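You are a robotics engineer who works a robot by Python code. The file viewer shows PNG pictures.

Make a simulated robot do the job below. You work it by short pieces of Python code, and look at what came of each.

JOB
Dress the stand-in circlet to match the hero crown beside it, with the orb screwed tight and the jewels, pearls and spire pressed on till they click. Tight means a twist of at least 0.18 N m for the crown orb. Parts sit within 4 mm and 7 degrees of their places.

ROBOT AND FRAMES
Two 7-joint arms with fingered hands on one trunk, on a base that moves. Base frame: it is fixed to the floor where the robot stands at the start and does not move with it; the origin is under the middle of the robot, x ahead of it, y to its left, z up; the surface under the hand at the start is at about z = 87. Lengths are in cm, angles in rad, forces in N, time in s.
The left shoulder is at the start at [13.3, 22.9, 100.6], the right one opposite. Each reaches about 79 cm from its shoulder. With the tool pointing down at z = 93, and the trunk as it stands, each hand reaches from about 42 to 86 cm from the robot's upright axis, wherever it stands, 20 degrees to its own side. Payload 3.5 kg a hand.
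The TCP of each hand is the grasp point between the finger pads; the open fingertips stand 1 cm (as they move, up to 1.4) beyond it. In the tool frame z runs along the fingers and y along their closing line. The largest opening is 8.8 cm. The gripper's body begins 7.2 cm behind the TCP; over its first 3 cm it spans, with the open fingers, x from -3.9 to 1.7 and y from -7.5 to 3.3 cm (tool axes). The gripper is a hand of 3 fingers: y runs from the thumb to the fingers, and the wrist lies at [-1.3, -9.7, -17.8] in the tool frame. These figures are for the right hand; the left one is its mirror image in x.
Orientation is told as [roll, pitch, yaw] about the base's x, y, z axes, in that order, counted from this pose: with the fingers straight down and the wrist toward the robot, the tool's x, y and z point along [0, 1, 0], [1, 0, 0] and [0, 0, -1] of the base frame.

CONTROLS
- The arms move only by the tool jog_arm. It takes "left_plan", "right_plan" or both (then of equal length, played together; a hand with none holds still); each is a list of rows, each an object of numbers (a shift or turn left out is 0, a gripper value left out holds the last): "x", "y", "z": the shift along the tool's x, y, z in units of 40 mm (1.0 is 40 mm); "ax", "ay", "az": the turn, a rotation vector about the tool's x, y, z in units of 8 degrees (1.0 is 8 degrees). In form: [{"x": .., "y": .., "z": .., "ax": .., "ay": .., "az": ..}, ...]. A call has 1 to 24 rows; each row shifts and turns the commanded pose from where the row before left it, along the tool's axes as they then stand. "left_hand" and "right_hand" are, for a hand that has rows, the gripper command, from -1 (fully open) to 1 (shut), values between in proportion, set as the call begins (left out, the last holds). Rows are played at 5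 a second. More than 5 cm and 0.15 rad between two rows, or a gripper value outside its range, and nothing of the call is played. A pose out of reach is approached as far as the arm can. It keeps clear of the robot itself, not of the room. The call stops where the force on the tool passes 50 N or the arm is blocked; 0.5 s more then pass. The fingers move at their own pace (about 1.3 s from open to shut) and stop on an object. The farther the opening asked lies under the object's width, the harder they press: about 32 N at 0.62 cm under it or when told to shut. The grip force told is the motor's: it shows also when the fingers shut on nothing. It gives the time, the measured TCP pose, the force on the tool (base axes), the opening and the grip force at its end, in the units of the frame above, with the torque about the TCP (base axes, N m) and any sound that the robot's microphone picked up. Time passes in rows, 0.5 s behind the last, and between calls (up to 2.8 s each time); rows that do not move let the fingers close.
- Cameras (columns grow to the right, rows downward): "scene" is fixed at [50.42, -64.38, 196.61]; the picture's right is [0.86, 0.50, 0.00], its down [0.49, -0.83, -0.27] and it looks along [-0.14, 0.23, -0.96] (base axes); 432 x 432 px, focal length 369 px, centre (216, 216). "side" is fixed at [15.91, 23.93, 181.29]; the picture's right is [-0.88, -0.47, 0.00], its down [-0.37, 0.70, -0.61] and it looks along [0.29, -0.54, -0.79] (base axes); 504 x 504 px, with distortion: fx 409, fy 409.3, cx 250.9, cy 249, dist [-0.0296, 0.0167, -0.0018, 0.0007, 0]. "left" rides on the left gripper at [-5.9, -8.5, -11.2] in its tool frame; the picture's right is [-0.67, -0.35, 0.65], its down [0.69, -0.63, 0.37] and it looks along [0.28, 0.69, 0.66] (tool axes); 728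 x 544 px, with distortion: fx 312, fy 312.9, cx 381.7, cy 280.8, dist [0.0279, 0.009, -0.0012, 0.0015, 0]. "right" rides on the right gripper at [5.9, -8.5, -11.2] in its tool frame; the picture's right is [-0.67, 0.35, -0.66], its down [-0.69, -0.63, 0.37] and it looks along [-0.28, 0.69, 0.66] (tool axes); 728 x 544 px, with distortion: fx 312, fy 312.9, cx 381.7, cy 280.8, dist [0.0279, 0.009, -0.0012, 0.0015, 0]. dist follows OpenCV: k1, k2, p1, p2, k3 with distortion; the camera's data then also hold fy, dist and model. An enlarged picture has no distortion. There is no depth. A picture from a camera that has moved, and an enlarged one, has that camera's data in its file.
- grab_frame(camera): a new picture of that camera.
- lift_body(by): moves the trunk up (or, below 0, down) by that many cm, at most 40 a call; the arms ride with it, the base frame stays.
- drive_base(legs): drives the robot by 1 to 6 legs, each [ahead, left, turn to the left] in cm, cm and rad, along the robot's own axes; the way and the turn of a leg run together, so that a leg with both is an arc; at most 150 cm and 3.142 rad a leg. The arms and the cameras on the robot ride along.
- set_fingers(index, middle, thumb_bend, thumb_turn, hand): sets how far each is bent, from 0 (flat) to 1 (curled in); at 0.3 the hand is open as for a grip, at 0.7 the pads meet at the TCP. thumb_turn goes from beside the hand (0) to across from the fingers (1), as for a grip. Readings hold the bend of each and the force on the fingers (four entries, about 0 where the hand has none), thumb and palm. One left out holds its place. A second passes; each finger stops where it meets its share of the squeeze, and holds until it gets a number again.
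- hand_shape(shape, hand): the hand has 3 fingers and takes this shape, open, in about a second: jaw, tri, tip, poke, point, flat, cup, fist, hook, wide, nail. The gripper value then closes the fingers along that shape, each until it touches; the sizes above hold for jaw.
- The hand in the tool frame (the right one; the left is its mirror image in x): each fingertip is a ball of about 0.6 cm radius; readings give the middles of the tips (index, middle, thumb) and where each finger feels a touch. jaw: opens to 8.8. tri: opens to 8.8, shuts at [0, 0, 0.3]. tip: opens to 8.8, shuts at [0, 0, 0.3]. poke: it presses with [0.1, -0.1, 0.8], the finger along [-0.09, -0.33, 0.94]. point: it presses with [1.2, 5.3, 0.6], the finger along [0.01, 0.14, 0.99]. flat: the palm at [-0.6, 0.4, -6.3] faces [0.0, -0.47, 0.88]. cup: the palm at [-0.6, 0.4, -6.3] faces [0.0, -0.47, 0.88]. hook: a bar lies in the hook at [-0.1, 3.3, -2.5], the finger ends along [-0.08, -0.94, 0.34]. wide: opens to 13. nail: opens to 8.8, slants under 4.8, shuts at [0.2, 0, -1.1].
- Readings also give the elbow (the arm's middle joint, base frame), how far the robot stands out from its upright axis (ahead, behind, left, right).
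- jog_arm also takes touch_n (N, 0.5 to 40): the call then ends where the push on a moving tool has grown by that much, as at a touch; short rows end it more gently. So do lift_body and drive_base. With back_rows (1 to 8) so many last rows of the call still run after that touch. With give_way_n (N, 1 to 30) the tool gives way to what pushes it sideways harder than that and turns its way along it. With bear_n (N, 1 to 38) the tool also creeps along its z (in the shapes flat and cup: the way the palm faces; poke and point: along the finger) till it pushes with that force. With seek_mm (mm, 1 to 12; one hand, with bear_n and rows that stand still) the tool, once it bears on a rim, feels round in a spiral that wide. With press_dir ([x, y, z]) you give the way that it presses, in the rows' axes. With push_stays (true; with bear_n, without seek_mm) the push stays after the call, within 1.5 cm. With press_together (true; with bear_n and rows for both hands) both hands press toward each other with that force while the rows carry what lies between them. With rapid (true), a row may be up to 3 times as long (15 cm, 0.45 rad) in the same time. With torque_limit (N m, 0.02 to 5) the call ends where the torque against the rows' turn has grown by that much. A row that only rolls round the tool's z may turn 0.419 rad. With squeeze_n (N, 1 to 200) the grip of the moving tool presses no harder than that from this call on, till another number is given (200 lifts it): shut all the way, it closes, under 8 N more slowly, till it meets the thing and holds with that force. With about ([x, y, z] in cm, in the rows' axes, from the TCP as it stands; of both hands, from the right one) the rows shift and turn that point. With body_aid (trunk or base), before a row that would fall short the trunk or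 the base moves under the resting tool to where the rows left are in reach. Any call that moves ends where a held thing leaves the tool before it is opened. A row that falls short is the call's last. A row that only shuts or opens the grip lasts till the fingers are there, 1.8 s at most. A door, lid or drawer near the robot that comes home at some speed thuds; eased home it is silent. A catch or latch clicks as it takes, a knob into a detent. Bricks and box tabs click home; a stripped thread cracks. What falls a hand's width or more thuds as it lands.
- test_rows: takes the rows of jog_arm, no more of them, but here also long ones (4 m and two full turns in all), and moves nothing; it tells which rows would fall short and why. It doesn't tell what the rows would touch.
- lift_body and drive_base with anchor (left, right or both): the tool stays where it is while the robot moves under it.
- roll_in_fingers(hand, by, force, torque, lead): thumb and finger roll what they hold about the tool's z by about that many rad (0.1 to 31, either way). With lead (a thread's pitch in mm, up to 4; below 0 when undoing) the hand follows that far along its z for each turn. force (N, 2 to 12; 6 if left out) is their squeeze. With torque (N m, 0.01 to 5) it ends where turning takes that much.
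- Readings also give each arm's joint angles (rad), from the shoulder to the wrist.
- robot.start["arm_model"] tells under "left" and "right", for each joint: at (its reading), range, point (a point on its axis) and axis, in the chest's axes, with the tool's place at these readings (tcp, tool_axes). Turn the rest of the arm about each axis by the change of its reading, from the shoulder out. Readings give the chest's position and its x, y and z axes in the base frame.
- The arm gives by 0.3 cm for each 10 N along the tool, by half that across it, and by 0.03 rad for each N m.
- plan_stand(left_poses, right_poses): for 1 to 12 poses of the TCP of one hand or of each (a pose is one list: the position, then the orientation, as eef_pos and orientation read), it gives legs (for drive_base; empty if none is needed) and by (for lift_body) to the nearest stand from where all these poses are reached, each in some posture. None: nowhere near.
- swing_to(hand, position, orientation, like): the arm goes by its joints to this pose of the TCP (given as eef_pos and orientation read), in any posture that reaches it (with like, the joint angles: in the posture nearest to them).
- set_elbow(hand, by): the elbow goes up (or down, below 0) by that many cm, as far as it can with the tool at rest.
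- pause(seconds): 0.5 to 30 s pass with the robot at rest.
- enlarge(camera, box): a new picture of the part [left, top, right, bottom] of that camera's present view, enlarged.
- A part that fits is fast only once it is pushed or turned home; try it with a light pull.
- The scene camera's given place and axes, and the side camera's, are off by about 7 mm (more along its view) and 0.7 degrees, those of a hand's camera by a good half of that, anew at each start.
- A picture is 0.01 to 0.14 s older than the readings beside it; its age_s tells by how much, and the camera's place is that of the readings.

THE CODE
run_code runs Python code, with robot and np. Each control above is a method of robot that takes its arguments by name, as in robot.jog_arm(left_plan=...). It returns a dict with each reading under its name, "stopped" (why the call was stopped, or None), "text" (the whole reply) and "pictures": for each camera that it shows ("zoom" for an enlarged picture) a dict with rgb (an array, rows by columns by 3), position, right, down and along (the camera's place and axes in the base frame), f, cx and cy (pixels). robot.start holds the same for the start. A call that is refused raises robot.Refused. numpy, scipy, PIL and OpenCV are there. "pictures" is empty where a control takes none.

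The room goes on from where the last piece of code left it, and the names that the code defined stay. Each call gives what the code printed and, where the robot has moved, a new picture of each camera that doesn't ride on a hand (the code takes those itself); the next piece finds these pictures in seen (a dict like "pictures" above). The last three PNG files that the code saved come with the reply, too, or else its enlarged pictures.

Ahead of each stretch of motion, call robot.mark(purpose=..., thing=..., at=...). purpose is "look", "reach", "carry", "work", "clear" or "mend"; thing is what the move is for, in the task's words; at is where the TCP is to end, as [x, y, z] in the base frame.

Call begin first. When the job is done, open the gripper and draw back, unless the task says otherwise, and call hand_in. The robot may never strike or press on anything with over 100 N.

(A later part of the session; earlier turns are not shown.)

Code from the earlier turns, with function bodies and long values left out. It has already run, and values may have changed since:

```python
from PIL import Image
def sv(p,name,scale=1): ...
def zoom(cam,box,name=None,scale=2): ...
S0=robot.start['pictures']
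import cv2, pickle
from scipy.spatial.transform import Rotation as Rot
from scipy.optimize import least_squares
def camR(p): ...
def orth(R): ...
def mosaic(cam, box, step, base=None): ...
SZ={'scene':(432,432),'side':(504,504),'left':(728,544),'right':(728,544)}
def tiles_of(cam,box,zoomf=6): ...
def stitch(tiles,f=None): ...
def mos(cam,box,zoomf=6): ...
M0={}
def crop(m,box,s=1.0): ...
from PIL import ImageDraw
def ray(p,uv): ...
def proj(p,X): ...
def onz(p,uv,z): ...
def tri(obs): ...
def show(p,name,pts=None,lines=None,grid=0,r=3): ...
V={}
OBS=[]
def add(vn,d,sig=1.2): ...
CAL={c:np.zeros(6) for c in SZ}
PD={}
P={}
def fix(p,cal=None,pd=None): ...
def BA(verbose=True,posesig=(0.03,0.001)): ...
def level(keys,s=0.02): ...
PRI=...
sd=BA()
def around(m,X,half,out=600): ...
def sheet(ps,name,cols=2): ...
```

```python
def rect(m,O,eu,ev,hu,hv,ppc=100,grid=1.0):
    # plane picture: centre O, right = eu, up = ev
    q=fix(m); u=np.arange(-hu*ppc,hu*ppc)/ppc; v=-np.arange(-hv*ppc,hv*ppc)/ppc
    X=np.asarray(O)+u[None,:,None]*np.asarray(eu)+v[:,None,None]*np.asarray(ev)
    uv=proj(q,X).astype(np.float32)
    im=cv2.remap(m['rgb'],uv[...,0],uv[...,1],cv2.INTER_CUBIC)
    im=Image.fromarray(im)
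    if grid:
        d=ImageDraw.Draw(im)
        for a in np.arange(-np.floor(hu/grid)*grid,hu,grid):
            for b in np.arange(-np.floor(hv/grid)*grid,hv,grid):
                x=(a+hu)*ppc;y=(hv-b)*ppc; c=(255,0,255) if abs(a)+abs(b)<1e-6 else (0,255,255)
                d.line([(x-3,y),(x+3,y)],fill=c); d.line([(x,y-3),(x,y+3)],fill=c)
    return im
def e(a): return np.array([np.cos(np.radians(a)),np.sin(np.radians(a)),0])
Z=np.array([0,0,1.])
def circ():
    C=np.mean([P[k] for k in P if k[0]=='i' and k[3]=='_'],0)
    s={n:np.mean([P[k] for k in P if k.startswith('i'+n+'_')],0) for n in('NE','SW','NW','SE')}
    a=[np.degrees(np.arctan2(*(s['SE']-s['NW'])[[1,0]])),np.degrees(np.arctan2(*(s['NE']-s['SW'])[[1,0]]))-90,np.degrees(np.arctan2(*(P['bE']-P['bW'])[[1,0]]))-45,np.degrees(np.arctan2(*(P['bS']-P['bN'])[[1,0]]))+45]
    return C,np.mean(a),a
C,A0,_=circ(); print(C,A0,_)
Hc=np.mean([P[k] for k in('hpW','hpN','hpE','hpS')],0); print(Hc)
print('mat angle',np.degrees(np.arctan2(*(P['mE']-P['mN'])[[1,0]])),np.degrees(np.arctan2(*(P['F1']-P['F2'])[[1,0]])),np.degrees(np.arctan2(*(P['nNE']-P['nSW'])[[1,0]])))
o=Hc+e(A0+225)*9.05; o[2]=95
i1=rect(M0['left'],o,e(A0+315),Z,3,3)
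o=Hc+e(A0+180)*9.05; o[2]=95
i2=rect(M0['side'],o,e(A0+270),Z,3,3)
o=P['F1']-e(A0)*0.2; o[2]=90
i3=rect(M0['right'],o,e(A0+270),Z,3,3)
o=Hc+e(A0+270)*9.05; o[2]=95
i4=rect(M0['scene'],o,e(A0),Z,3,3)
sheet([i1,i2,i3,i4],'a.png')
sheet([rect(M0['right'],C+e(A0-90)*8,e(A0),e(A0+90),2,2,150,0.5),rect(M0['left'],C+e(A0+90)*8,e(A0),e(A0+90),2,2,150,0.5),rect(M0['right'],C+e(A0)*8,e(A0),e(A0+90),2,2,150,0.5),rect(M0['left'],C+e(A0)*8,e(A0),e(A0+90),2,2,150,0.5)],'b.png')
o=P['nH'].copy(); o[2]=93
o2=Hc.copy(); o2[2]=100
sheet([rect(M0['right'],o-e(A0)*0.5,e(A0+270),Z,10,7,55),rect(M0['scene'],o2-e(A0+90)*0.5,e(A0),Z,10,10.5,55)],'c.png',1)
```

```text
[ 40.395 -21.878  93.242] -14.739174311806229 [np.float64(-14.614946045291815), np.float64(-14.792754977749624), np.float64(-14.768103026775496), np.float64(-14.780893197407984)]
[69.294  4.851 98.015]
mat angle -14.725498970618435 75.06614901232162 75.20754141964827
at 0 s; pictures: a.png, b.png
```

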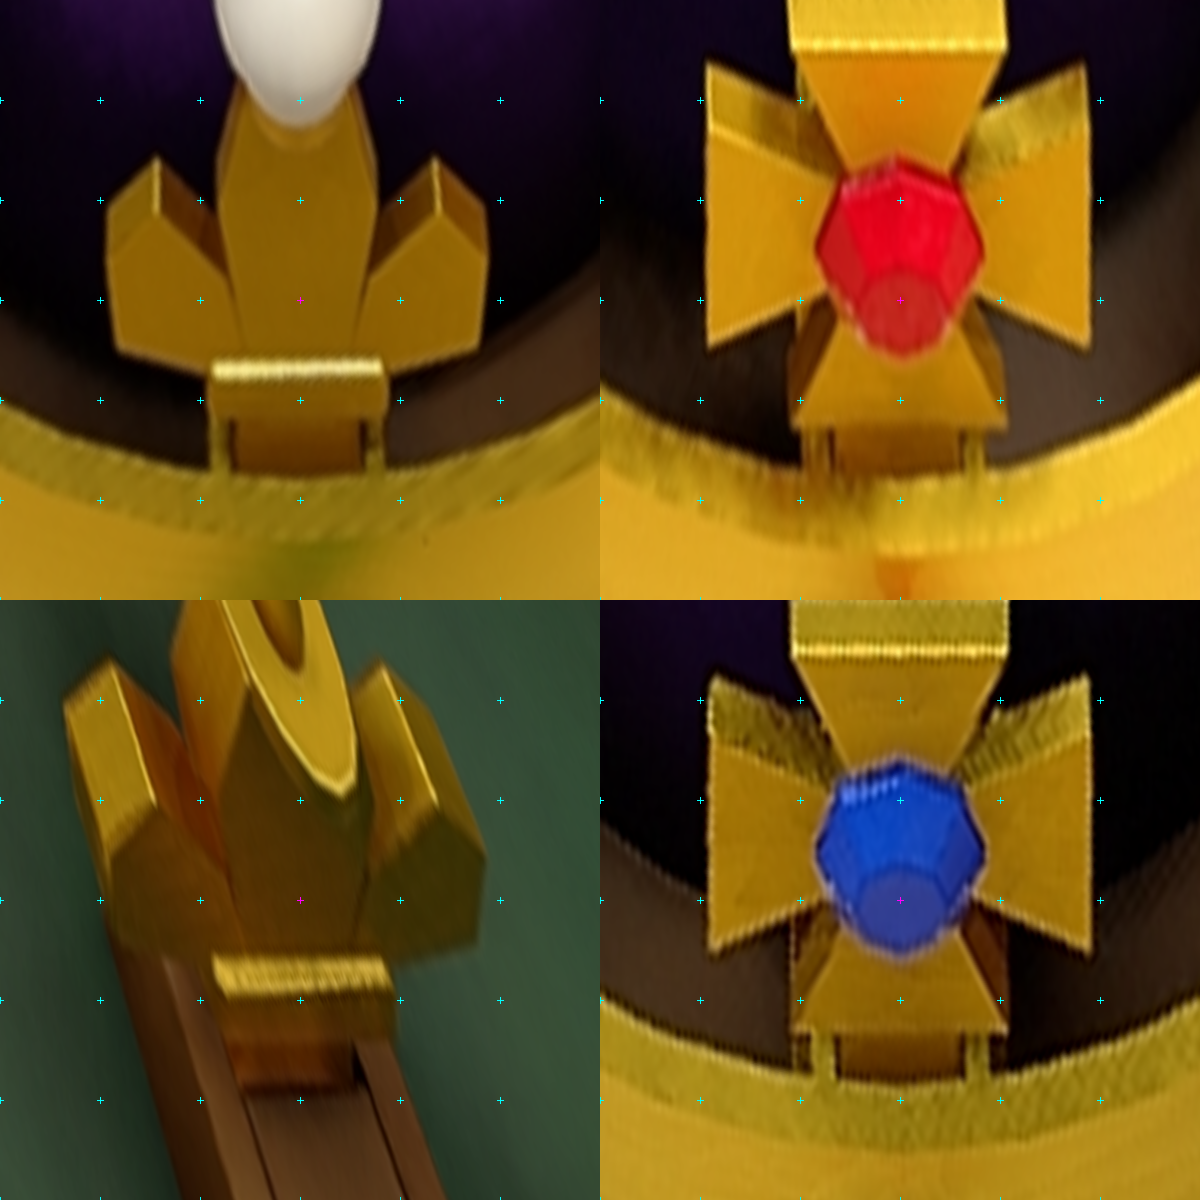

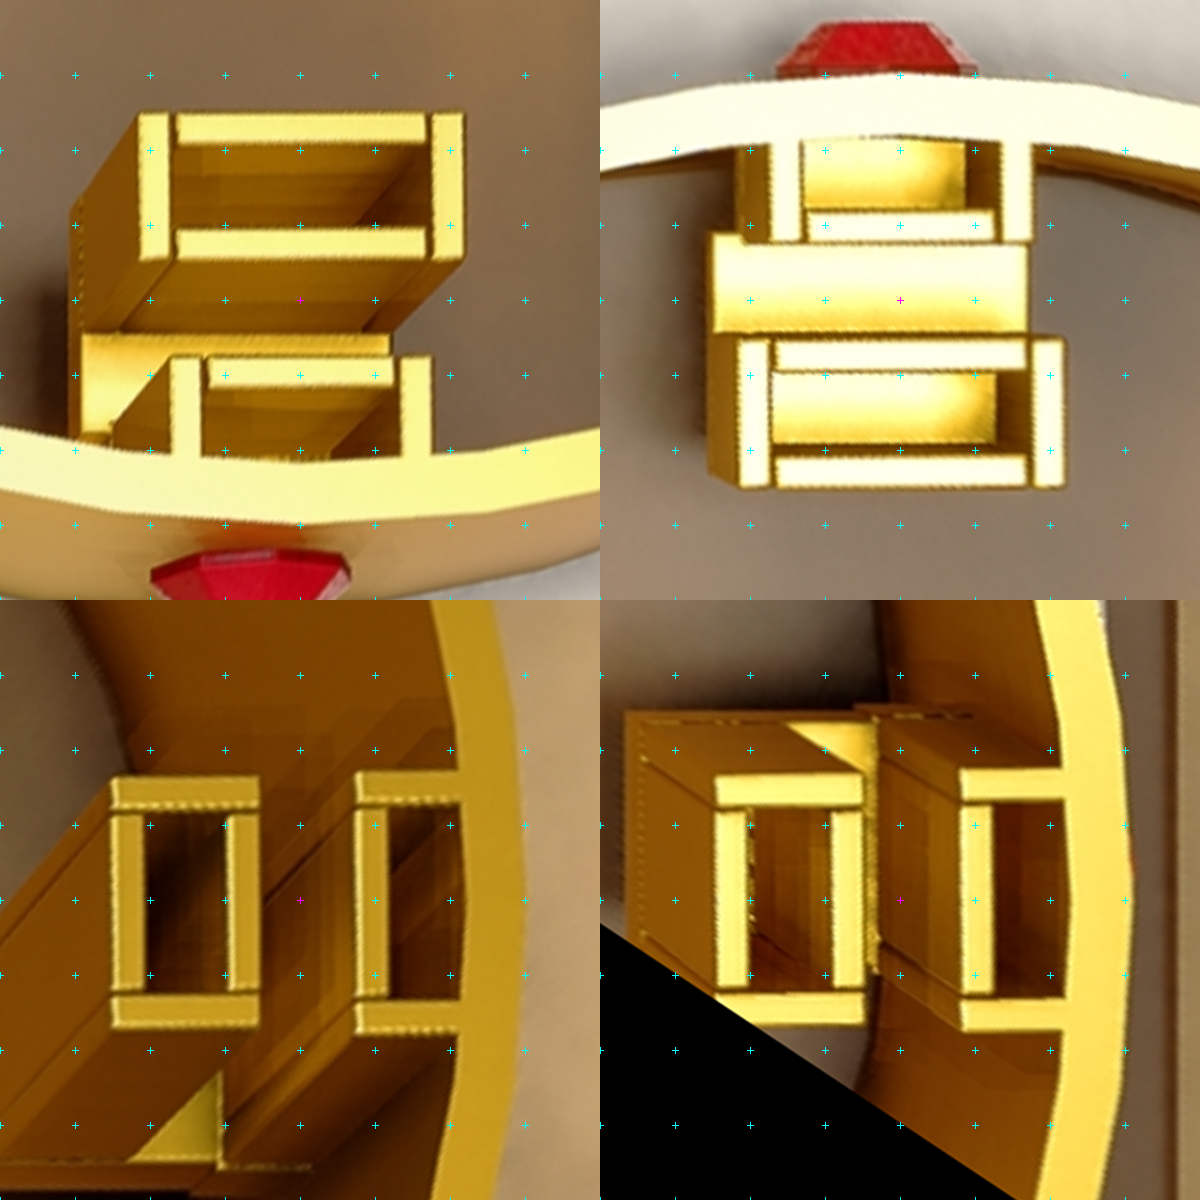

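```python
o=P['nH'].copy(); o[2]=93
o2=Hc.copy(); o2[2]=100
sheet([rect(M0['right'],o-e(A0)*0.5,e(A0+270),Z,10,7,45),rect(M0['scene'],o2-e(A0+90)*0.5,e(A0),Z,10,9,45)],'a.png',1)
R0=np.array([[0,1,0],[1,0,0],[0,0,-1.]]).T
def Rof(rpy): return Rot.from_euler('xyz',rpy).as_matrix()@R0
def rpyof(R): return Rot.from_matrix(R@R0.T).as_euler('xyz')
def Ry(yaw_deg,pitch_deg=0,roll_deg=0): return Rof(np.radians([roll_deg,pitch_deg,yaw_deg]))
AM=robot.start['arm_model']
LAST=dict(robot.start)
def chest(r=None):
    r=r or LAST
    return np.array(r['chest position'],float),orth(np.array(r['chest axes'],float).T)
def fk(h,q,ch=None,full=False):
    m=AM[h]; cp,cR=ch or chest()
    R=np.eye(3);t=np.zeros(3); pts=[];axs=[]
    for i in range(7):
        a=np.array(m['axis'][i]);a=a/np.linalg.norm(a);p=np.array(m['point'][i])
        pts.append(cp+cR@(R@p+t));axs.append(cR@R@a)
        Ri=Rot.from_rotvec(a*(q[i]-m['at'][i])).as_matrix()
        t=t+R@(p-Ri@p);R=R@Ri
    pos=cp+cR@(R@np.array(m['tcp'])+t);Rt=cR@R@orth(np.array(m['tool_axes']).T)
    return (pos,Rt,np.array(pts),np.array(axs)) if full else (pos,Rt)
def ik(h,pos,R,q0,ch=None,it=60):
    rg=np.array(AM[h]['range']);q=np.array(q0,float)
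    for k in range(it):
        p,Rt,pts,axs=fk(h,q,ch,True)
        er=np.r_[(pos-p)/30,Rot.from_matrix(R@Rt.T).as_rotvec()]
        if np.linalg.norm(er)<2e-4: break
        J=np.vstack([np.cross(axs,p-pts).T/30,axs.T])
        act=np.ones(7)
        for _ in range(3):
            Ja=J*act; dq=Ja.T@np.linalg.solve(Ja@Ja.T+1e-3*np.eye(6),er)
            bad=((q<=rg[:,0]+0.03)&(dq<0))|((q>=rg[:,1]-0.03)&(dq>0))
            if not bad.any(): break
            act[bad]=0
        dq*=min(1,0.3/(np.abs(dq).max()+1e-9)); q=np.clip(q+dq,rg[:,0]+0.02,rg[:,1]-0.02)
    return q,np.linalg.norm(er[:3])*30,np.linalg.norm(er[3:])
for h in('left','right'):
    p,R,pts,axs=fk(h,LAST[h+'_joint angles'],full=True); print(p,rpyof(R),pts)
def rows_between(p0,R0_,p1,R1):
    d=R0_.T@(p1-p0)/4.0; w=np.degrees(Rot.from_matrix(R0_.T@R1).as_rotvec())/8
    return dict(x=float(d[0]),y=float(d[1]),z=float(d[2]),ax=float(w[0]),ay=float(w[1]),az=float(w[2]))
def cur(h): return np.array(LAST[h+'_eef_pos'],float),Rof(LAST[h+'_orientation'])
def test(h,poses):
    p,R=cur(h); rows=[]
    for p1,R1 in poses:
        p1=np.array(p1,float); rows.append(rows_between(p,R,p1,R1)); p,R=p1,R1
    return robot.test_rows(**{h+'_plan':rows})
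r=test('right',[([41.5,-51.3,100],Ry(A0)),([41.5,-51.3,92],Ry(A0)),([41.5,-51.3,104],Ry(A0)),(C+e(A0+180)*8.85+Z*10,Ry(A0)),(C+e(A0+180)*8.85+Z*3.5,Ry(A0))])
print(r['text']); print(r.keys())
```

```text
[ 45.978  -6.003 122.276] [ 0.001 -0.003  0.001] [[ 11.64   17.352  97.111]
 [ 13.341  22.926 100.504]
 [ 18.023  22.718 108.222]
 [ 28.832  19.345 126.233]
 [ 32.13   12.53  132.132]
 [ 36.232  -4.751 140.031]
 [ 39.561  -4.744 135.649]]
[ 37.054 -41.579 112.598] [-0.001 -0.002  0.001] [[ 11.644 -17.248  97.111]
 [ 11.177 -23.968  97.366]
 [ 11.788 -32.75   99.384]
 [ 14.504 -52.587 106.57 ]
 [ 18.934 -51.244 114.976]
 [ 27.331 -42.846 130.365]
 [ 30.647 -42.844 125.983]]
right hand would fall short: row 5 (row 5: joint 4 at its end (1 is at the shoulder); short by 2.6 cm and 0.0 rad; the last pose is in reach with the trunk moved by 30.0 cm; with body_aid the robot looks for a place from which the rows are in reach)
right fingertips at the last pose, as now bent (base frame): [[36.4, -20.3, 96.7], [36.2, -21.7, 96.6], [26.7, -18.3, 96.8]]
dict_keys(['stopped', 'text', 'right hand would fall short', 'right fingertips at the last pose, as now bent (base frame)', 'pictures'])
at 0 s; pictures: scene, side, a.png
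```

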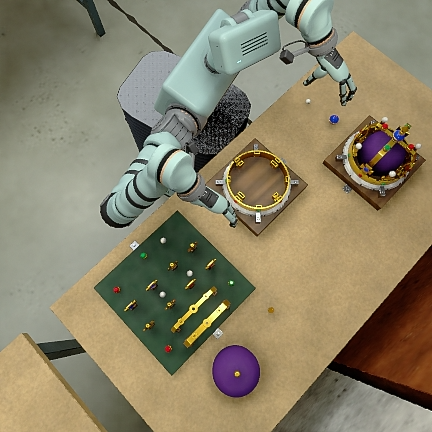

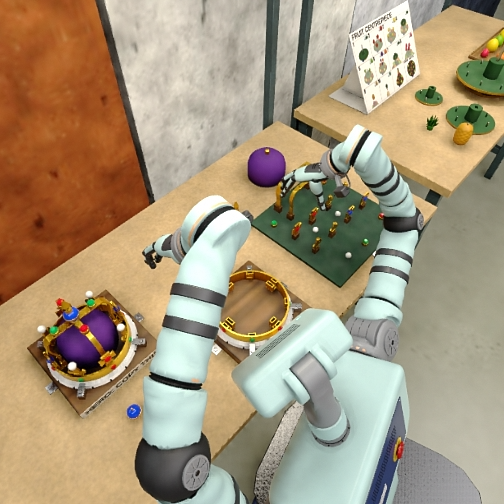

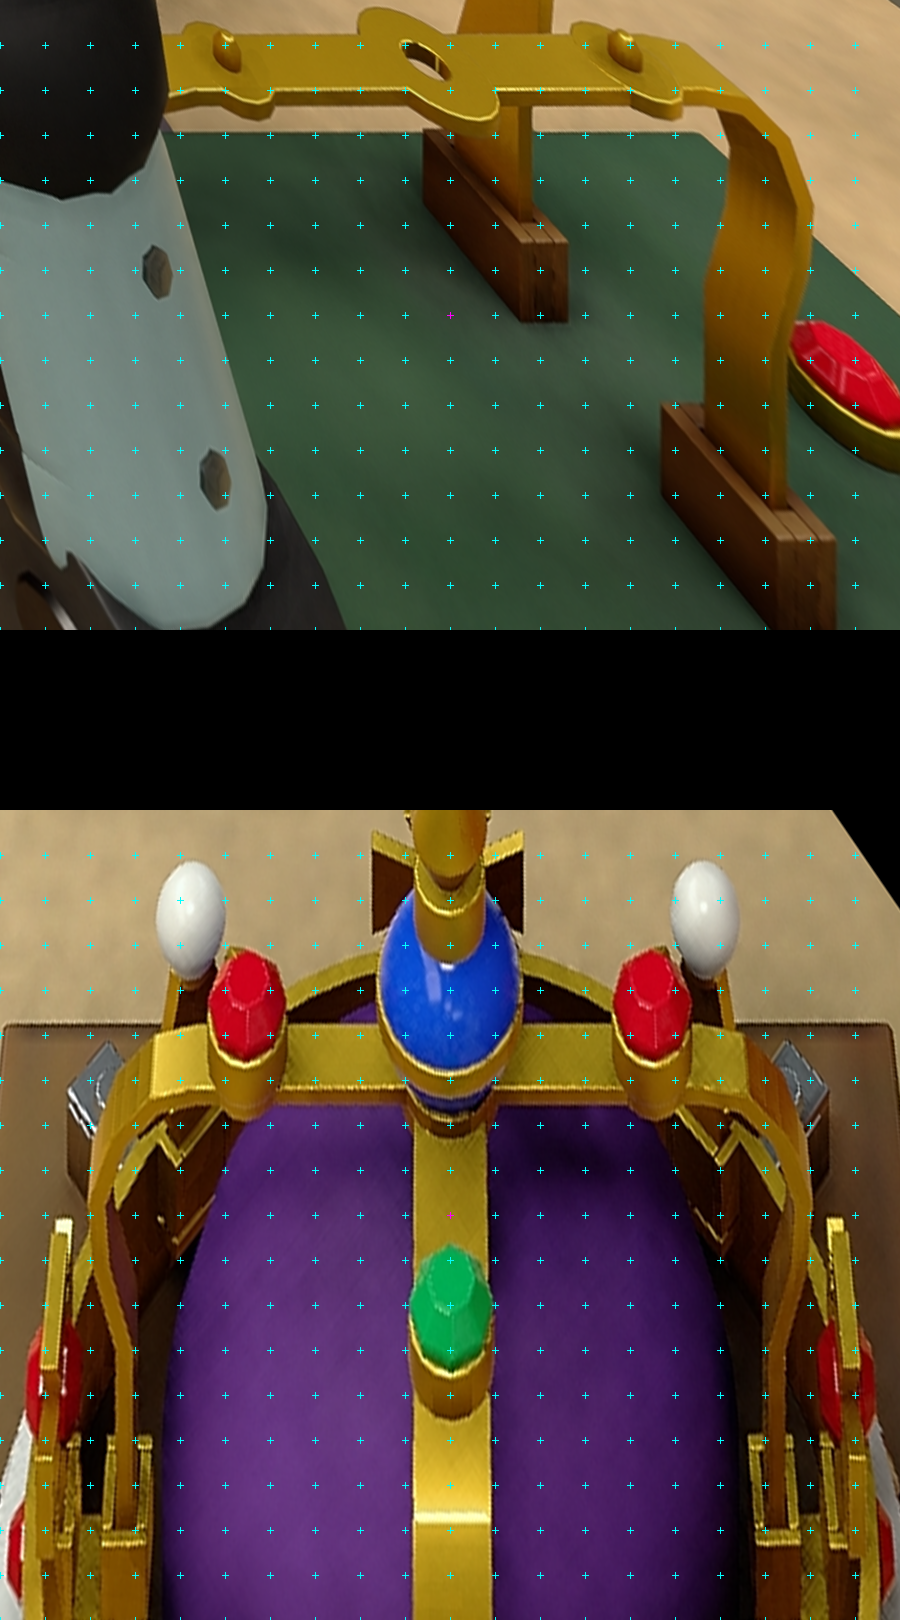

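```python
def PZ(p,z): return np.array([p[0],p[1],z],float)
def sock(a,r=8.85): return C+e(A0+a)*r
XR1=np.array([41.5,-51.3,92]);XR2=np.array([39.5,-58.9,92]);XB1=np.array([29.6,-64.7,92]);XB2=np.array([27.5,-72.5,92])
def L6(p,yaw): return [float(v) for v in p]+[0,0,float(np.radians(yaw))]
poses=[L6(XB2,A0),L6(PZ(P['F1'],91),A0),L6(PZ(P['knob'],96),A0-20),L6(PZ(P['G1'],87),A0-30),L6(PZ(P['R1'],87),A0-30),L6(PZ(sock(180),97),A0),L6(PZ(sock(90),97),A0+90),L6(PZ(sock(-90),97),A0+90),L6(PZ(sock(135),96),A0-45),L6(PZ(sock(225),96),A0+45),L6(PZ(C,102),A0+90),L6(PZ(C,112),A0)]
r=robot.plan_stand(right_poses=poses); print(r['text'])
poses2=[list(q) for q in poses]
for i in (6,7,10): poses2[i][5]=float(np.radians(A0-90))
r=robot.plan_stand(right_poses=poses2); print(r['text'])
def chest_at(dx,dy,hd,dz=0):
    cp,cR=chest(robot.start); Rz=Rot.from_euler('z',hd,degrees=True).as_matrix()
    return Rz@cp+np.array([dx,dy,dz]),Rz@cR
def track(h,q,poses,ch,n=6):
    p,R=fk(h,q,ch); out=[]
    for p1,R1 in poses:
        w=Rot.from_matrix(R.T@R1).as_rotvec()
        for s in np.linspace(0,1,n+1)[1:]:
            q,ep,er=ik(h,p+(p1-p)*s,R@Rot.from_rotvec(w*s).as_matrix(),q,ch,15)
        out.append((q.copy(),ep,er)); p,R=p1,R1
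    return out
rg=np.array(AM['right']['range'])
for st in [(-10,0,0),(-15,-5,0),(-15,-15,0),(-18,-10,-15),(-15,-20,-15),(-20,-20,-15),(-20,-30,0)]:
    ch=chest_at(*st); print(st)
    for ps in (poses,poses2):
        s=''
        for q in ps:
            o=track('right',np.array(robot.start['right_joint angles']),[(np.array(q[:3]),Rof(q[3:]))],ch)[0]
            m=np.minimum(o[0]-rg[:,0],rg[:,1]-o[0]); s+=' %4.2f/%d%s'%(m.min(),m.argmin()+1,'!' if o[1]>0.1 else ' ')
        print(s)
```

```text
legs: [[0.0, -22.5, 0.0], [0.0, 0.0, 0.262]]
by: 30.0
legs: [[-15.0, -45.0, 0.0], [0.0, 0.0, 1.571]]
by: 30.0
(-10, 0, 0)
 0.56/6  0.45/4  0.02/1! 0.34/4  0.27/6  0.16/4  0.06/5  0.02/1  0.02/2! 0.25/4  0.03/5  0.13/2 
 0.56/6  0.45/4  0.02/1! 0.34/4  0.27/6  0.16/4  0.02/2! 0.02/2! 0.02/2! 0.25/4  0.02/2! 0.13/2 
(-15, -5, 0)
 0.84/6  0.47/4  0.02/1! 0.27/4  0.55/6  0.07/2  0.02/2! 0.02/5  0.02/2! 0.38/4  0.02/5  0.02/2!
 0.84/6  0.47/4  0.02/1! 0.27/4  0.55/6  0.07/2  0.02/2! 0.02/2! 0.02/2! 0.38/4  0.02/2! 0.02/2!
(-15, -15, 0)
 0.69/4  0.30/4  0.02/2! 0.02/4  0.32/4  0.02/2! 0.02/2! 0.02/5  0.02/2! 0.16/2  0.02/2! 0.02/2!
 0.69/4  0.30/4  0.02/2! 0.02/4  0.32/4  0.02/2! 0.02/2! 0.02/2! 0.02/2! 0.16/2  0.02/2! 0.02/2!
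(-18, -10, -15)
 0.47/2  0.17/2  0.02/1! 0.38/4  0.68/4  0.02/2! 0.02/2! 0.02/2! 0.02/2! 0.02/2! 0.02/2! 0.02/2!
 0.47/2  0.17/2  0.02/1! 0.38/4  0.68/4  0.02/2! 0.02/2! 0.02/2! 0.02/2! 0.02/2! 0.02/2! 0.02/2!
(-15, -20, -15)
 0.63/2  0.06/2  0.02/2! 0.12/4  0.30/4  0.02/2! 0.02/2! 0.02/2! 0.02/2! 0.02/2! 0.02/2! 0.02/2!
 0.63/2  0.06/2  0.02/2! 0.12/4  0.30/4  0.02/2! 0.02/2! 0.02/2! 0.02/2! 0.02/2! 0.02/2! 0.02/2!
(-20, -20, -15)
 0.43/2  0.02/2! 0.02/2! 0.28/2  0.46/4  0.02/2! 0.02/2! 0.02/2! 0.02/2! 0.02/2! 0.02/2! 0.02/2!
 0.43/2  0.02/2! 0.02/2! 0.28/2  0.46/4  0.02/2! 0.02/2! 0.02/2! 0.02/2! 0.02/2! 0.02/2! 0.02/2!
(-20, -30, 0)
 0.41/4  0.11/2  0.02/2! 0.03/4  0.08/4  0.02/2! 0.02/2! 0.02/2! 0.02/2! 0.02/2! 0.02/2! 0.02/2!
 0.41/4  0.11/2  0.02/2! 0.03/4  0.08/4  0.02/2! 0.02/2! 0.02/7! 0.02/2! 0.02/2! 0.02/2! 0.02/2!
at 0 s; pictures: scene, side
```

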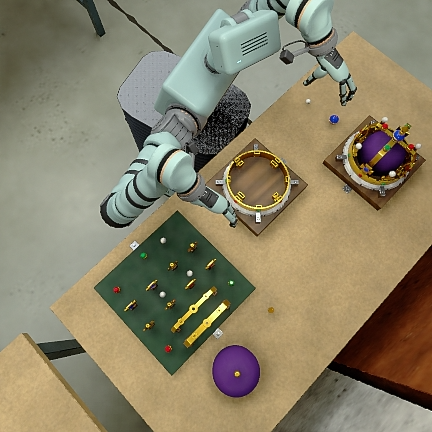

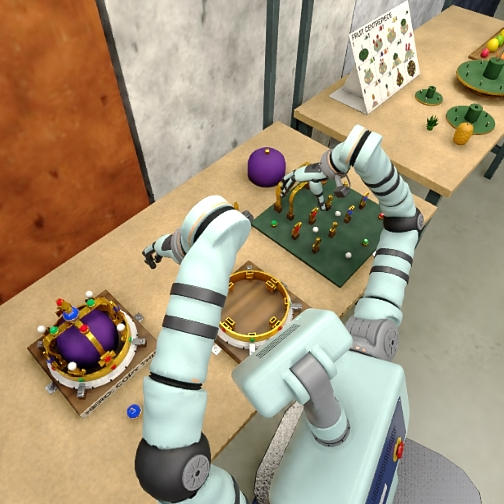

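```python
def chest_h(dx,dy,hd,x=2,z=128,pitch=0):
    Rz=Rot.from_euler('z',hd,degrees=True).as_matrix()
    return Rz@np.array([x,0,z])+np.array([dx,dy,0]),Rz@Rot.from_euler('y',pitch,degrees=True).as_matrix()
rng=np.random.default_rng(0)
def ik_center(h,pos,R,q,ch,n=25):
    rg=np.array(AM[h]['range']); best=None
    for k in range(n):
        q,ep,er=ik(h,pos,R,q,ch,12)
        m=np.minimum(q-rg[:,0],rg[:,1]-q)
        if ep<0.05 and er<0.005 and (best is None or m.min()>best[1]): best=(q.copy(),m.min(),m.argmin())
        p,Rt,pts,axs=fk(h,q,ch,True); J=np.vstack([np.cross(axs,p-pts).T/30,axs.T]); N=np.linalg.svd(J)[2][-1]
        g=1/(q-rg[:,0]+.05)**2-1/(rg[:,1]-q+.05)**2
        q=q+N*np.clip(0.02*(g@N),-0.12,0.12)
    return best
q0=np.array(robot.start['right_joint angles'])
for st in [(0,0,0),(0,-10,0),(0,-22,15),(-5,-15,0),(-8,-10,0),(-5,-20,0),(0,-20,0)]:
    ch=chest_h(*st); s=''
    qb,_,_=track('right',q0,[(np.array([40,-45,105.]),Ry(A0))],ch,10)[0]
    for q in poses:
        o=track('right',qb,[(np.array(q[:3]),Rof(q[3:]))],ch)[0]
        b=ik_center('right',np.array(q[:3]),Rof(q[3:]),o[0],ch,10)
        s+=' %4.2f/%d'%(b[1],b[2]+1) if b else '  --   '
    print(st,s)
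```

```text
(0, 0, 0)  1.00/1 0.51/4  --    0.60/4 0.82/1  --    0.56/4 0.56/4 0.19/2 0.09/4 0.44/4  --   
(0, -10, 0)  0.25/1  --     --    0.33/4 0.27/1  --     --     --     --     --     --     --   
(0, -22, 15)  0.33/1  --     --    0.09/1  --     --     --     --     --     --     --     --   
(-5, -15, 0)   --     --     --     --    0.55/1  --     --     --     --     --     --     --   
(-8, -10, 0)   --     --     --     --    0.70/1  --     --     --     --     --     --     --   
(-5, -20, 0)   --     --     --     --    0.43/4  --     --     --     --     --     --     --   
(0, -20, 0)  0.14/1  --     --    0.13/4 0.37/1  --     --     --     --     --     --     --
at 0 s; pictures: none, as the robot has not moved
```

```python
import time
def rotv(a,t):
    K=np.array([[0,-a[2],a[1]],[a[2],0,-a[0]],[-a[1],a[0],0]]); return np.eye(3)+np.sin(t)*K+(1-np.cos(t))*K@K
AMn={h:dict(ax=[np.array(a)/np.linalg.norm(a) for a in AM[h]['axis']],pt=[np.array(p) for p in AM[h]['point']],tcp=np.array(AM[h]['tcp']),T=orth(np.array(AM[h]['tool_axes']).T),at=np.array(AM[h]['at'])) for h in AM}
def fk(h,q,ch=None,full=False):
    m=AMn[h]; cp,cR=ch or chest(); R=cR; t=cp; pts=[];axs=[]
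    for i in range(7):
        a=m['ax'][i];p=m['pt'][i]; pts.append(R@p+t);axs.append(R@a)
        Ri=rotv(a,q[i]-m['at'][i]); t=t+R@(p-Ri@p);R=R@Ri
    pos=R@m['tcp']+t;Rt=R@m['T']
    return (pos,Rt,np.array(pts),np.array(axs)) if full else (pos,Rt)
seed=np.array([0.4,0.9,0.5,1.5,1.5,-1.5,1.0])
ch=chest_h(-5,-15,0)
t0=time.time()
for pose in [(np.array([40,-45,100.]),Ry(A0)),(PZ(C,100),Ry(A0)),(PZ(C,100),Ry(A0+90))]:
    sols=[]
    for k in range(25):
        q,ep,er=ik('right',*pose,rng.uniform(rg[:,0],rg[:,1]),ch,40)
        if ep<0.05 and er<0.01:
            b=ik_center('right',*pose,q,ch,15)
            if b: sols.append(b)
    sols.sort(key=lambda b:-b[1])
    for b in sols[:8]: print(b[0],round(b[1],2),fk('right',b[0],ch,True)[2][3])
    print()
print(time.time()-t0)
```

```text
[ 0.138  0.414 -0.007  2.209  0.923 -2.123  1.201] 0.3 [  7.917 -50.816 101.211]
[ 0.145  0.236  0.093  2.21   0.833 -2.163  1.038] 0.3 [  8.162 -46.008  99.613]
[ 0.155  0.149  0.143  2.211  0.78  -2.17   0.949] 0.3 [  8.418 -43.556  99.17 ]
[0.179 0.014 0.225 2.212 2.318 2.166 2.431] 0.3 [  8.995 -39.689  98.952]
[ 1.674  1.334 -2.217  2.237  0.828 -1.088  2.296] 0.28 [ 19.975 -61.788 137.638]

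[ 1.135  0.645 -1.338  2.053  1.33  -2.113  2.57 ] 0.43 [ 29.246 -49.232 120.274]
[ 0.359 -0.015 -0.524  2.021  0.579 -2.403  1.64 ] 0.39 [ 13.624 -36.195 100.695]
[ 0.348 -0.035 -0.512  2.021  0.548 -2.388  1.606] 0.37 [ 13.271 -35.685 100.595]
[ 0.341 -0.046 -0.506  2.02   0.53  -2.379  1.586] 0.36 [ 13.063 -35.38  100.543]
[ 1.97   0.455 -2.209  2.041 -2.509  1.212 -0.976] 0.35 [ 30.78  -37.309 141.194]
[ 1.407  0.67  -1.621  2.054  1.344 -1.851  2.652] 0.35 [ 31.254 -47.668 127.532]
[ 1.513  0.658 -1.732  2.054  1.343 -1.745  2.682] 0.32 [ 31.686 -46.502 130.276]
[ 1.53   0.655 -1.75   2.053  1.342 -1.727  2.687] 0.32 [ 31.737 -46.283 130.715]

[ 0.477  0.261 -0.298  1.86   1.575 -2.038  0.112] 0.65 [ 17.835 -44.44  103.453]
[ 0.478  0.265 -0.301  1.86   1.576 -2.033  0.112] 0.65 [ 17.866 -44.538 103.495]
[ 0.478  0.265 -0.301  1.86   1.576 -2.032  0.112] 0.65 [ 17.872 -44.557 103.504]
[ 0.609  0.561 -0.578  1.868  1.611 -1.632  0.104] 0.64 [ 20.642 -51.518 108.552]
[ 0.715  0.699 -0.752  1.874  1.628 -1.417  0.094] 0.64 [ 22.241 -54.148 112.321]
[ 0.717  0.7   -0.754  1.874 -2.321  1.414  2.428] 0.54 [ 22.264 -54.173 112.373]
[ 0.837  0.804 -0.93   1.88  -2.172  1.223  2.549] 0.45 [ 23.674 -55.72  116.155]
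[ 1.884  0.743 -2.322  1.876  0.379  0.1    1.303] 0.24 [ 29.781 -46.578 140.424]

2.3696658611297607
at 0 s; pictures: none, as the robot has not moved
```

```python
seed=np.array([0.4,0.6,-0.3,1.9,1.2,-2.0,1.2])
need={'XB2':(XB2,A0),'F1':(PZ(P['F1'],91),A0),'F1up':(PZ(P['F1'],102),A0),'XR1':(XR1,A0),'F4':(PZ(P['F4'],91),A0),'arch':(PZ(P['wS'],98),A0),'cap':(PZ(P['knob'],96),A0-10),'spire':(PZ(P['spire'],87),A0),'G1':(PZ(P['G1'],87),A0),'pA':(PZ(P['pA'],87),A0),'R1':(PZ(P['R1'],87),A0),
 's180':(PZ(sock(180),97),A0),'s0':(PZ(sock(0),97),A0),'s90':(PZ(sock(90),97),A0+90),'s-90':(PZ(sock(-90),97),A0+90),'s135':(PZ(sock(135),96),A0-45),'s135b':(PZ(sock(135),96),A0+135),'s-45':(PZ(sock(-45),96),A0-45),'s-45b':(PZ(sock(-45),96),A0+135),'s225':(PZ(sock(225),96),A0+45),'nar':(PZ(C,102),A0+90),'top':(PZ(C,113),A0+30)}
print(' '*22+' '.join('%6s'%k for k in need))
for zz,xx,pt in((128,2,0),(120,4,6)):
  for st in [(0,0,0),(-8,0,0),(-8,-10,0),(-12,-10,0),(-12,-20,0),(-12,-5,-15),(-16,-10,-15),(-12,-20,15),(-18,-15,0)]:
    ch=chest_h(*st,x=xx,z=zz,pitch=pt); s=''
    for k,(p,y) in need.items():
        b=ik_center('right',p,Ry(y),ik('right',p,Ry(y),seed,ch,40)[0],ch,12)
        s+=' %4.2f/%d'%(b[1],b[2]+1) if b else '   --  '
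    print('%3d %-17s'%(zz,st),s)
```

```text
XB2     F1   F1up    XR1     F4   arch    cap  spire     G1     pA     R1   s180     s0    s90   s-90   s135  s135b   s-45  s-45b   s225    nar    top
128 (0, 0, 0)          0.82/1 0.52/4 0.33/4 0.74/4 0.74/4 1.02/4   --   0.16/4 0.41/1 0.40/1 0.65/1   --   0.47/4 0.56/4 0.56/4 0.20/2 0.59/4 0.39/6 0.46/5 0.09/4 0.44/4 0.05/4
128 (-8, 0, 0)         0.93/4 0.71/4 0.53/4 1.00/4   --   0.42/4   --     --   0.62/1 0.65/1 0.86/1 0.17/4 0.80/4 0.90/4 0.86/4 0.22/2 0.68/5 0.49/6 0.53/6 0.32/4 0.77/4 0.35/4
128 (-8, -10, 0)       0.83/1 0.48/4 0.29/4 0.75/4 1.15/1 1.12/4   --     --   0.53/4 0.41/4 0.62/1 0.30/4 0.77/2 0.82/2 0.73/4 0.07/2 0.82/5 0.41/6 0.64/5 0.27/4 0.73/4 0.38/4
128 (-12, -10, 0)      0.98/1 0.61/4 0.42/4 0.91/4 1.00/4 0.88/4   --     --   0.61/4 0.49/4 0.75/1 0.43/4 0.75/2 0.77/2 0.91/4 0.12/2 0.78/2 0.49/6 0.58/4 0.41/4 0.92/4 0.54/4
128 (-12, -20, 0)      0.72/4 0.49/4 0.30/4 0.78/4 1.03/4 1.16/2   --     --   0.38/4 0.35/4 0.65/4 0.42/2 0.58/2 0.57/2 0.88/4 0.04/2 0.54/2 0.35/2 0.55/4 0.48/4 0.80/2 0.68/4
128 (-12, -5, -15)     0.96/4 0.91/4 0.72/4 0.97/2   --     --     --     --   0.87/4 0.75/4 1.13/4 0.59/4 0.59/2 0.53/2 0.87/2 0.18/2 0.51/2 0.48/2   --   0.65/4 0.75/2 0.79/4
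128 (-16, -10, -15)    1.06/4 0.95/2 0.80/4 0.87/2   --     --     --     --   0.84/4 0.77/4 1.22/2 0.54/2 0.41/2   --   0.71/2 0.19/2   --   0.35/2   --   0.81/2 0.58/2 0.68/2
128 (-12, -20, 15)     0.51/1 0.33/4 0.12/4 0.58/4 0.72/1 1.02/4   --   0.46/4 0.32/4 0.25/4 0.35/1 0.39/6 0.78/2 0.86/2 0.63/4 0.04/2 0.87/2 0.35/2 0.71/5 0.26/4 0.70/4 0.41/4
128 (-18, -15, 0)      1.07/4 0.76/4 0.57/4 1.03/2 0.98/4 0.60/4   --     --   0.62/4 0.57/4 0.91/1 0.58/2 0.61/2 0.56/2 0.94/2 0.18/2 0.51/2 0.49/2   --   0.66/4 0.80/2 0.85/2
120 (0, 0, 0)          0.81/1 0.31/4 0.23/4 0.54/4 1.02/4 1.21/4   --   0.94/4 0.47/1 0.33/4 0.62/1   --   0.29/4 0.37/4 0.39/4   --   0.39/4 0.23/2 0.24/5   --   0.31/4 0.04/4
120 (-8, 0, 0)         1.04/1 0.50/4 0.42/4 0.78/4 0.75/4 0.81/4   --     --   0.62/1 0.44/4 0.80/1   --   0.61/4 0.70/4 0.68/5 0.02/6 0.48/5 0.35/6 0.24/5 0.13/4 0.62/4 0.32/4
120 (-8, -10, 0)       0.81/4 0.26/4 0.17/4 0.54/4 1.09/4 1.15/4   --   0.68/4 0.30/4 0.16/4 0.62/1 0.04/7 0.57/6 0.76/4 0.54/4   --   0.65/5 0.21/6 0.39/5 0.07/4 0.58/4 0.34/4
120 (-12, -10, 0)      0.90/4 0.38/4 0.30/4 0.68/4 1.22/4 1.13/4   --     --   0.37/4 0.25/4 0.72/1 0.18/2 0.73/6 0.85/2 0.71/4   --   0.64/5 0.28/2 0.43/5 0.21/4 0.76/4 0.50/4
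120 (-12, -20, 0)      0.53/4 0.26/4 0.16/4 0.54/4 0.81/4 1.03/4   --   0.47/4 0.12/4 0.07/4 0.42/4 0.12/2 0.65/2 0.65/2 0.68/4   --   0.66/2 0.15/2 0.60/5 0.28/4 0.83/4 0.63/4
120 (-12, -5, -15)     1.24/4 0.67/4 0.58/4 1.02/4 0.76/4 0.21/4   --     --   0.62/4 0.49/4 1.07/4 0.39/6 0.68/2 0.63/2 0.87/5   --   0.60/5 0.36/6   --   0.46/4 0.85/2 0.74/4
120 (-16, -10, -15)    1.14/4 0.73/4 0.65/4 0.97/2 0.87/4   --     --     --   0.58/4 0.50/4 0.95/4 0.40/6 0.54/2 0.46/2 0.84/2   --   0.43/2 0.42/2   --   0.62/4 0.68/2 0.74/2
120 (-12, -20, 15)     0.50/4 0.10/4 0.04/4 0.37/4 0.74/1 0.87/4 0.59/4 1.01/4 0.08/4   --   0.42/4 0.10/2 0.41/6 0.79/4 0.44/4   --   0.77/5 0.18/2 0.49/5 0.05/4 0.55/4 0.37/4
120 (-18, -15, 0)      0.86/4 0.52/4 0.43/4 0.85/4 1.22/4 0.95/4   --     --   0.38/4 0.31/4 0.71/4 0.27/2 0.71/2 0.67/2 0.97/4   --   0.68/2 0.35/6   --   0.46/4 0.89/2 0.71/6
at 0 s; pictures: none, as the robot has not moved
```

```python
for uv in [(100,35),(65,350),(25,335)]:
    print(onz(fix(dict(S0['scene'],cam='scene')),uv,0),onz(fix(dict(S0['scene'],cam='scene')),uv,86))
def upd(r):
    LAST.update({k:v for k,v in r.items() if k!='pictures'}); return r
def brief(r,h='right'):
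    print('t',r.get('t'),'stopped:',r.get('stopped'),'| pos',r.get(h+'_eef_pos'),'rpy',np.degrees(r.get(h+'_orientation')).round(2),'F',r.get(h+'_ft_force'),'T',r.get(h+'_wrist_torque'),'open',r.get(h+'_opening'),'grip',r.get(h+'_gripper_force'))
    known=set(robot.start.keys())
    for k,v in r.items():
        if k not in known: print('   ',k,':',v)
robot.mark(purpose='reach',thing='red cross',at=[41.5,-51.3,100])
r=upd(robot.lift_body(by=30,anchor='right')); print(r['text'])
```

```text
[-104.949   51.879    0.   ] [-37.211   1.384  86.   ]
[  -8.428 -114.683    0.   ] [ 17.271 -92.632  86.   ]
[ -30.397 -119.207    0.   ] [  4.87  -95.186  86.   ]
t: 5.1
left_eef_pos: [46.45, -6.42, 152.01]
left_orientation: [-0.001, 0.003, -0.002]
left_ft_force: [0.0, 0.0, 0.5]
left_wrist_torque: [0.02, 0.02, 0.02]
left_opening: 8.75
left_gripper_force: 0.0
left_shape: jaw
left_bend: [0.3, 0.3, 0.3, 0.97]
left_finger forces: [0.0, 0.1, 0.0, 0.0, 0.0, 0.0]
left_fingertips: [[-0.54, 4.88, 0.15], [0.95, 5.01, 0.38], [0.0, -4.97, 0.09]]
left_joint angles: [2.393, 0.38, -1.319, 0.766, 2.379, -2.098, 1.632]
left_elbow: [23.47, 15.97, 154.97]
right_eef_pos: [37.44, -41.88, 112.35]
right_orientation: [0.002, 0.001, -0.001]
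right_ft_force: [-0.5, -1.5, 0.5]
right_wrist_torque: [0.0, -0.03, 0.0]
right_opening: 8.75
right_gripper_force: 0.0
right_shape: jaw
right_bend: [0.3, 0.3, 0.3, 0.97]
right_finger forces: [0.0, 0.1, 0.0, 0.0, 0.1, 0.0]
right_fingertips: [[0.49, 4.88, 0.25], [-0.9, 4.95, 0.3], [-0.05, -5.06, 0.05]]
right_joint angles: [-0.237, 1.478, 0.278, 2.169, 1.543, -1.278, 0.932]
right_elbow: [1.1, -54.46, 128.33]
trunk travel left (down, up): [-38.0, 7.5]
robot x, y, heading: [-0.2, 0.16, 0.001]
stands out: [52.8, 23.0, 29.7, 61.0]
chest position: [-2.38, -0.28, 130.63]
chest axes: [[0.9998, 0.0, -0.0174], [0.0, 1.0, 0.002], [0.0174, -0.002, 0.9998]]
at 5 s; pictures: scene, side
```

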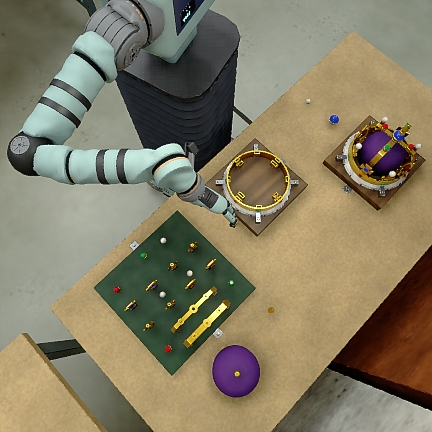

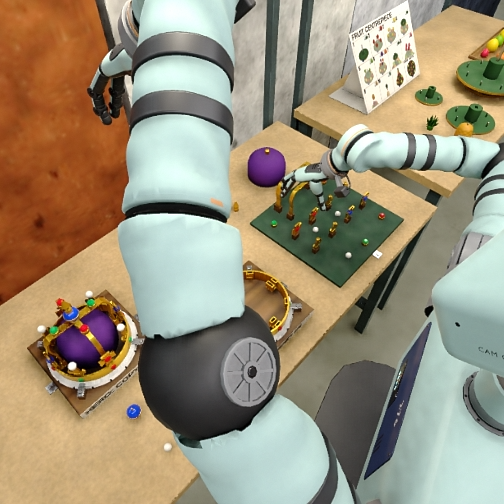

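```python
CH1=(np.array([-2.2,-0.45,130.6]),chest()[1])
def chest_s(dx,dy,hd,dz=0):
    Rz=Rot.from_euler('z',hd,degrees=True).as_matrix()
    return Rz@CH1[0]+np.array([dx,dy,dz]),Rz@CH1[1]
need2={k:need[k] for k in ['XB2','F1','F1up','XR1','F4','arch','s180','s0','s90','s-90','s135','s135b','s-45','s-45b','s225','nar']}
print(' '*18+' '.join('%6s'%k for k in need2))
for st in [(-4,-8,0),(-6,-10,0),(-8,-10,0),(-8,-14,0),(-10,-14,0),(-8,-16,8),(-10,-18,10),(-6,-6,-8)]:
    ch=chest_s(*st); s=''
    for k,(p,y) in need2.items():
        b=ik_center('right',p,Ry(y),ik('right',p,Ry(y),seed,ch,40)[0],ch,12)
        s+=' %4.2f/%d'%(b[1],b[2]+1) if b else '   --  '
    print('%-17s'%(st,),s)
ch=chest_s(-8,-12,0)
for p,y in [((30,14,108),-20),((28,10,108),-30),((34,14,106),-20),((30,16,110),0)]:
    p=np.array(p,float); sols=[]
    for k in range(20):
        q,ep,er=ik('left',p,Ry(y),rng.uniform(rg[:,0],rg[:,1]),ch,40)
        if ep<0.05 and er<0.01:
            b=ik_center('left',p,Ry(y),q,ch,15)
            if b: sols.append(b)
    sols.sort(key=lambda b:-b[1]); print(p,y)
    for b in sols[:4]: print(b[0],round(b[1],2),fk('left',b[0],ch,True)[2][3])
```

```text
XB2     F1   F1up    XR1     F4   arch   s180     s0    s90   s-90   s135  s135b   s-45  s-45b   s225    nar
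(-4, -8, 0)        0.89/1 0.58/4 0.36/4 0.85/4 0.99/4 0.99/4 0.33/4 0.78/2 0.84/2 0.79/4 0.16/2 0.85/5 0.50/6 0.69/5 0.33/4 0.77/4
(-6, -10, 0)       0.93/1 0.60/4 0.38/4 0.88/4 1.03/4 0.97/4 0.42/4 0.74/2 0.77/2 0.86/4 0.15/2 0.78/2 0.52/2 0.72/6 0.39/4 0.86/4
(-8, -10, 0)       1.00/1 0.67/4 0.45/4 0.97/4 0.94/4 0.82/4 0.49/4 0.73/2 0.74/2 0.96/4 0.17/2 0.74/2 0.54/2 0.41/4 0.46/4 0.95/2
(-8, -14, 0)       0.95/1 0.61/4 0.39/4 0.90/4 1.15/4 1.01/4 0.56/2 0.66/2 0.67/2 0.93/4 0.11/2 0.65/2 0.47/2 0.43/4 0.48/4 0.89/2
(-10, -14, 0)      1.03/1 0.68/4 0.46/4 0.99/4 1.07/4 0.87/4 0.58/2 0.65/2 0.64/2 0.99/2 0.15/2 0.61/2 0.47/2   --   0.55/4 0.86/2
(-8, -16, 8)       0.69/1 0.49/4 0.26/4 0.75/4 0.98/1 1.24/4 0.50/4 0.73/2 0.78/2 0.78/4 0.10/2 0.77/2 0.45/2 0.78/6 0.38/4 0.83/4
(-10, -18, 10)     0.69/1 0.51/4 0.29/4 0.78/4 0.97/1 1.23/4 0.53/6 0.71/2 0.75/2 0.84/4 0.11/2 0.73/2 0.47/6 0.73/4 0.43/4 0.91/4
(-6, -6, -8)       1.10/4 0.78/4 0.57/4 1.08/2 0.53/4 0.31/4 0.47/4 0.70/2 0.69/2 1.02/2 0.19/2 0.69/2 0.54/2   --   0.51/4 0.90/2
[ 30.  14. 108.] -20
[0.251 0.259 0.223 2.325 2.672 2.519 2.013] 0.19 [  3.732  19.584 103.096]
[ 0.457  1.42  -0.567  2.338 -2.504  1.217 -2.734] 0.18 [  2.856  40.485 127.024]
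[-0.973  2.395  0.593  2.237 -2.545  0.475 -1.803] 0.17 [  6.94   33.485 145.647]
[-0.973  2.395  0.593  2.237 -2.545  0.475 -1.803] 0.17 [  6.941  33.484 145.648]
[ 28.  10. 108.] -30
[-1.019  2.425  0.677  2.295  0.814 -0.46   1.504] 0.13 [  7.917  32.906 145.435]
[ 0.216  0.539  0.     2.382  1.553 -2.199  0.869] 0.13 [  2.61   26.832 105.882]
[ 0.216  0.54  -0.     2.382  1.552 -2.198  0.869] 0.13 [  2.609  26.851 105.894]
[0.243 0.19  0.162 2.384 2.603 2.641 1.836] 0.13 [  3.488  17.439 102.491]
[ 34.  14. 106.] -20
[ 0.267  0.695 -0.071  2.159  1.356 -1.88   0.802] 0.35 [  3.8    30.366 108.911]
[ 0.273  0.392  0.108  2.159  1.342 -2.173  0.713] 0.35 [  4.444  22.991 104.574]
[0.343 0.052 0.321 2.164 2.511 2.454 1.807] 0.35 [  6.169  13.429 102.982]
[ 0.713  1.405 -0.888  2.184 -2.474  1.066 -2.668] 0.33 [  6.244  39.481 128.436]
[ 30.  16. 110.] 0
[-0.93   2.345  0.647  2.3   -2.523  0.808 -1.705] 0.21 [  5.68   34.201 145.82 ]
[-0.923  2.349  0.639  2.301  1.037 -0.804  1.863] 0.21 [  5.713  34.119 145.92 ]
[-0.893  2.365  0.602  2.302 -2.527  0.785 -1.67 ] 0.2 [  5.84   33.753 146.361]
[ 0.249  0.715 -0.     2.384  1.453 -2.28   1.393] 0.13 [  3.215  31.024 109.234]
at 5 s; pictures: none, as the robot has not moved
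```

```python
robot.mark(purpose='reach',thing='red cross',at=[30.5,-53,112.4])
r=upd(robot.drive_base(legs=[[-7,-11,0]])); brief(r); print(r['robot x, y, heading'],r['chest position'])
robot.mark(purpose='reach',thing='crown orb',at=[34,13,106])
r=upd(robot.swing_to(hand='left',position=[34,13,106],orientation=[0,0,float(np.radians(-25))],like=[0.27,0.62,-0.05,2.16,1.4,-1.95,0.75])); print(r['text'])
```

```text
t 7.0 stopped: None | pos [29.6, -53.31, 112.27] rpy [ 0.29  0.   -0.4 ] F [0.2, 0.8, -0.2] T [-0.01, 0.0, 0.01] open 8.75 grip 0.0
[-7.03, -11.16, -0.006] [-9.57, -11.44, 130.69]
t: 11.0
left_eef_pos: [33.96, 12.98, 106.1]
left_orientation: [0.001, 0.003, -0.436]
left_ft_force: [0.9, 0.4, -0.5]
left_wrist_torque: [-0.02, -0.01, 0.02]
left_opening: 8.75
left_gripper_force: 0.0
left_shape: jaw
left_bend: [0.3, 0.3, 0.3, 0.97]
left_finger forces: [0.0, 0.0, 0.1, 0.0, 0.1, 0.0]
left_fingertips: [[-0.54, 4.88, 0.15], [0.95, 5.01, 0.38], [0.0, -4.97, 0.09]]
left_joint angles: [0.272, 0.682, -0.101, 2.203, 1.386, -1.901, 0.792]
left_elbow: [5.33, 31.49, 108.69]
right_eef_pos: [29.98, -52.99, 112.31]
right_orientation: [0.001, 0.002, -0.007]
right_ft_force: [-0.4, 0.6, 0.1]
right_wrist_torque: [-0.04, -0.02, -0.01]
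right_opening: 8.75
right_gripper_force: 0.1
right_shape: jaw
right_bend: [0.3, 0.3, 0.3, 0.97]
right_finger forces: [0.0, 0.0, 0.1, 0.0, 0.0, 0.0]
right_fingertips: [[0.49, 4.88, 0.25], [-0.9, 4.95, 0.3], [-0.05, -5.06, 0.05]]
right_joint angles: [-0.243, 1.478, 0.283, 2.166, 1.548, -1.276, 0.925]
right_elbow: [-6.41, -64.79, 128.45]
trunk travel left (down, up): [-38.0, 7.4]
robot x, y, heading: [-7.01, -11.12, -0.006]
stands out: [47.5, 26.4, 49.7, 60.9]
chest position: [-9.42, -10.86, 130.66]
chest axes: [[0.9998, -0.0073, -0.0172], [0.0073, 1.0, 0.0007], [0.0172, -0.0008, 0.9999]]
at 11 s; pictures: scene, side
```

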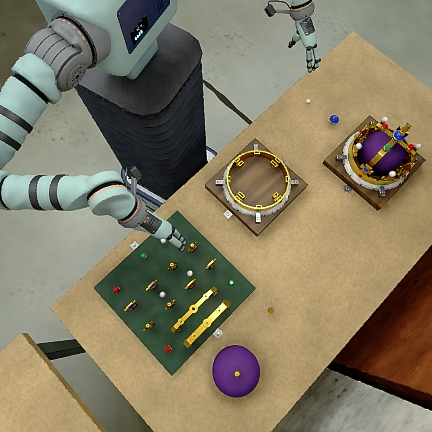

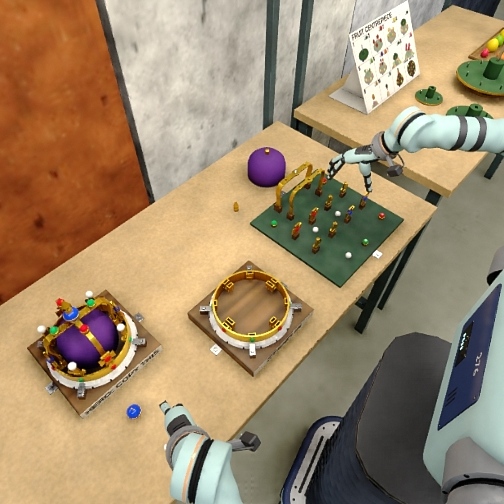

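```python
NP=[0]
def snap(cam,box=None,zoomf=4):
    W,H=SZ[cam]
    m=mos(cam,box or [0,0,W,H],zoomf); NP[0]+=1
    m['pose']=cam+'0' if cam in('scene','side') else '%s_%d'%(cam,LAST['t']*10)
    m['name']='v%d'%NP[0]
    if cam in('left','right'): m['tcp']=cur(cam)
    return m
t0=time.time()
M1={'right':snap('right'),'left':snap('left'),'side':snap('side',[110,130,420,460],6),'scene':snap('scene',[85,85,345,400],6)}
print(time.time()-t0)
sv(M1['right'],'a.png',0.45); sv(M1['left'],'b.png',0.45); sv(M1['side'],'c.png',0.6)
```

```text
101.33815002441406
at 11 s; pictures: a.png, b.png, c.png
```

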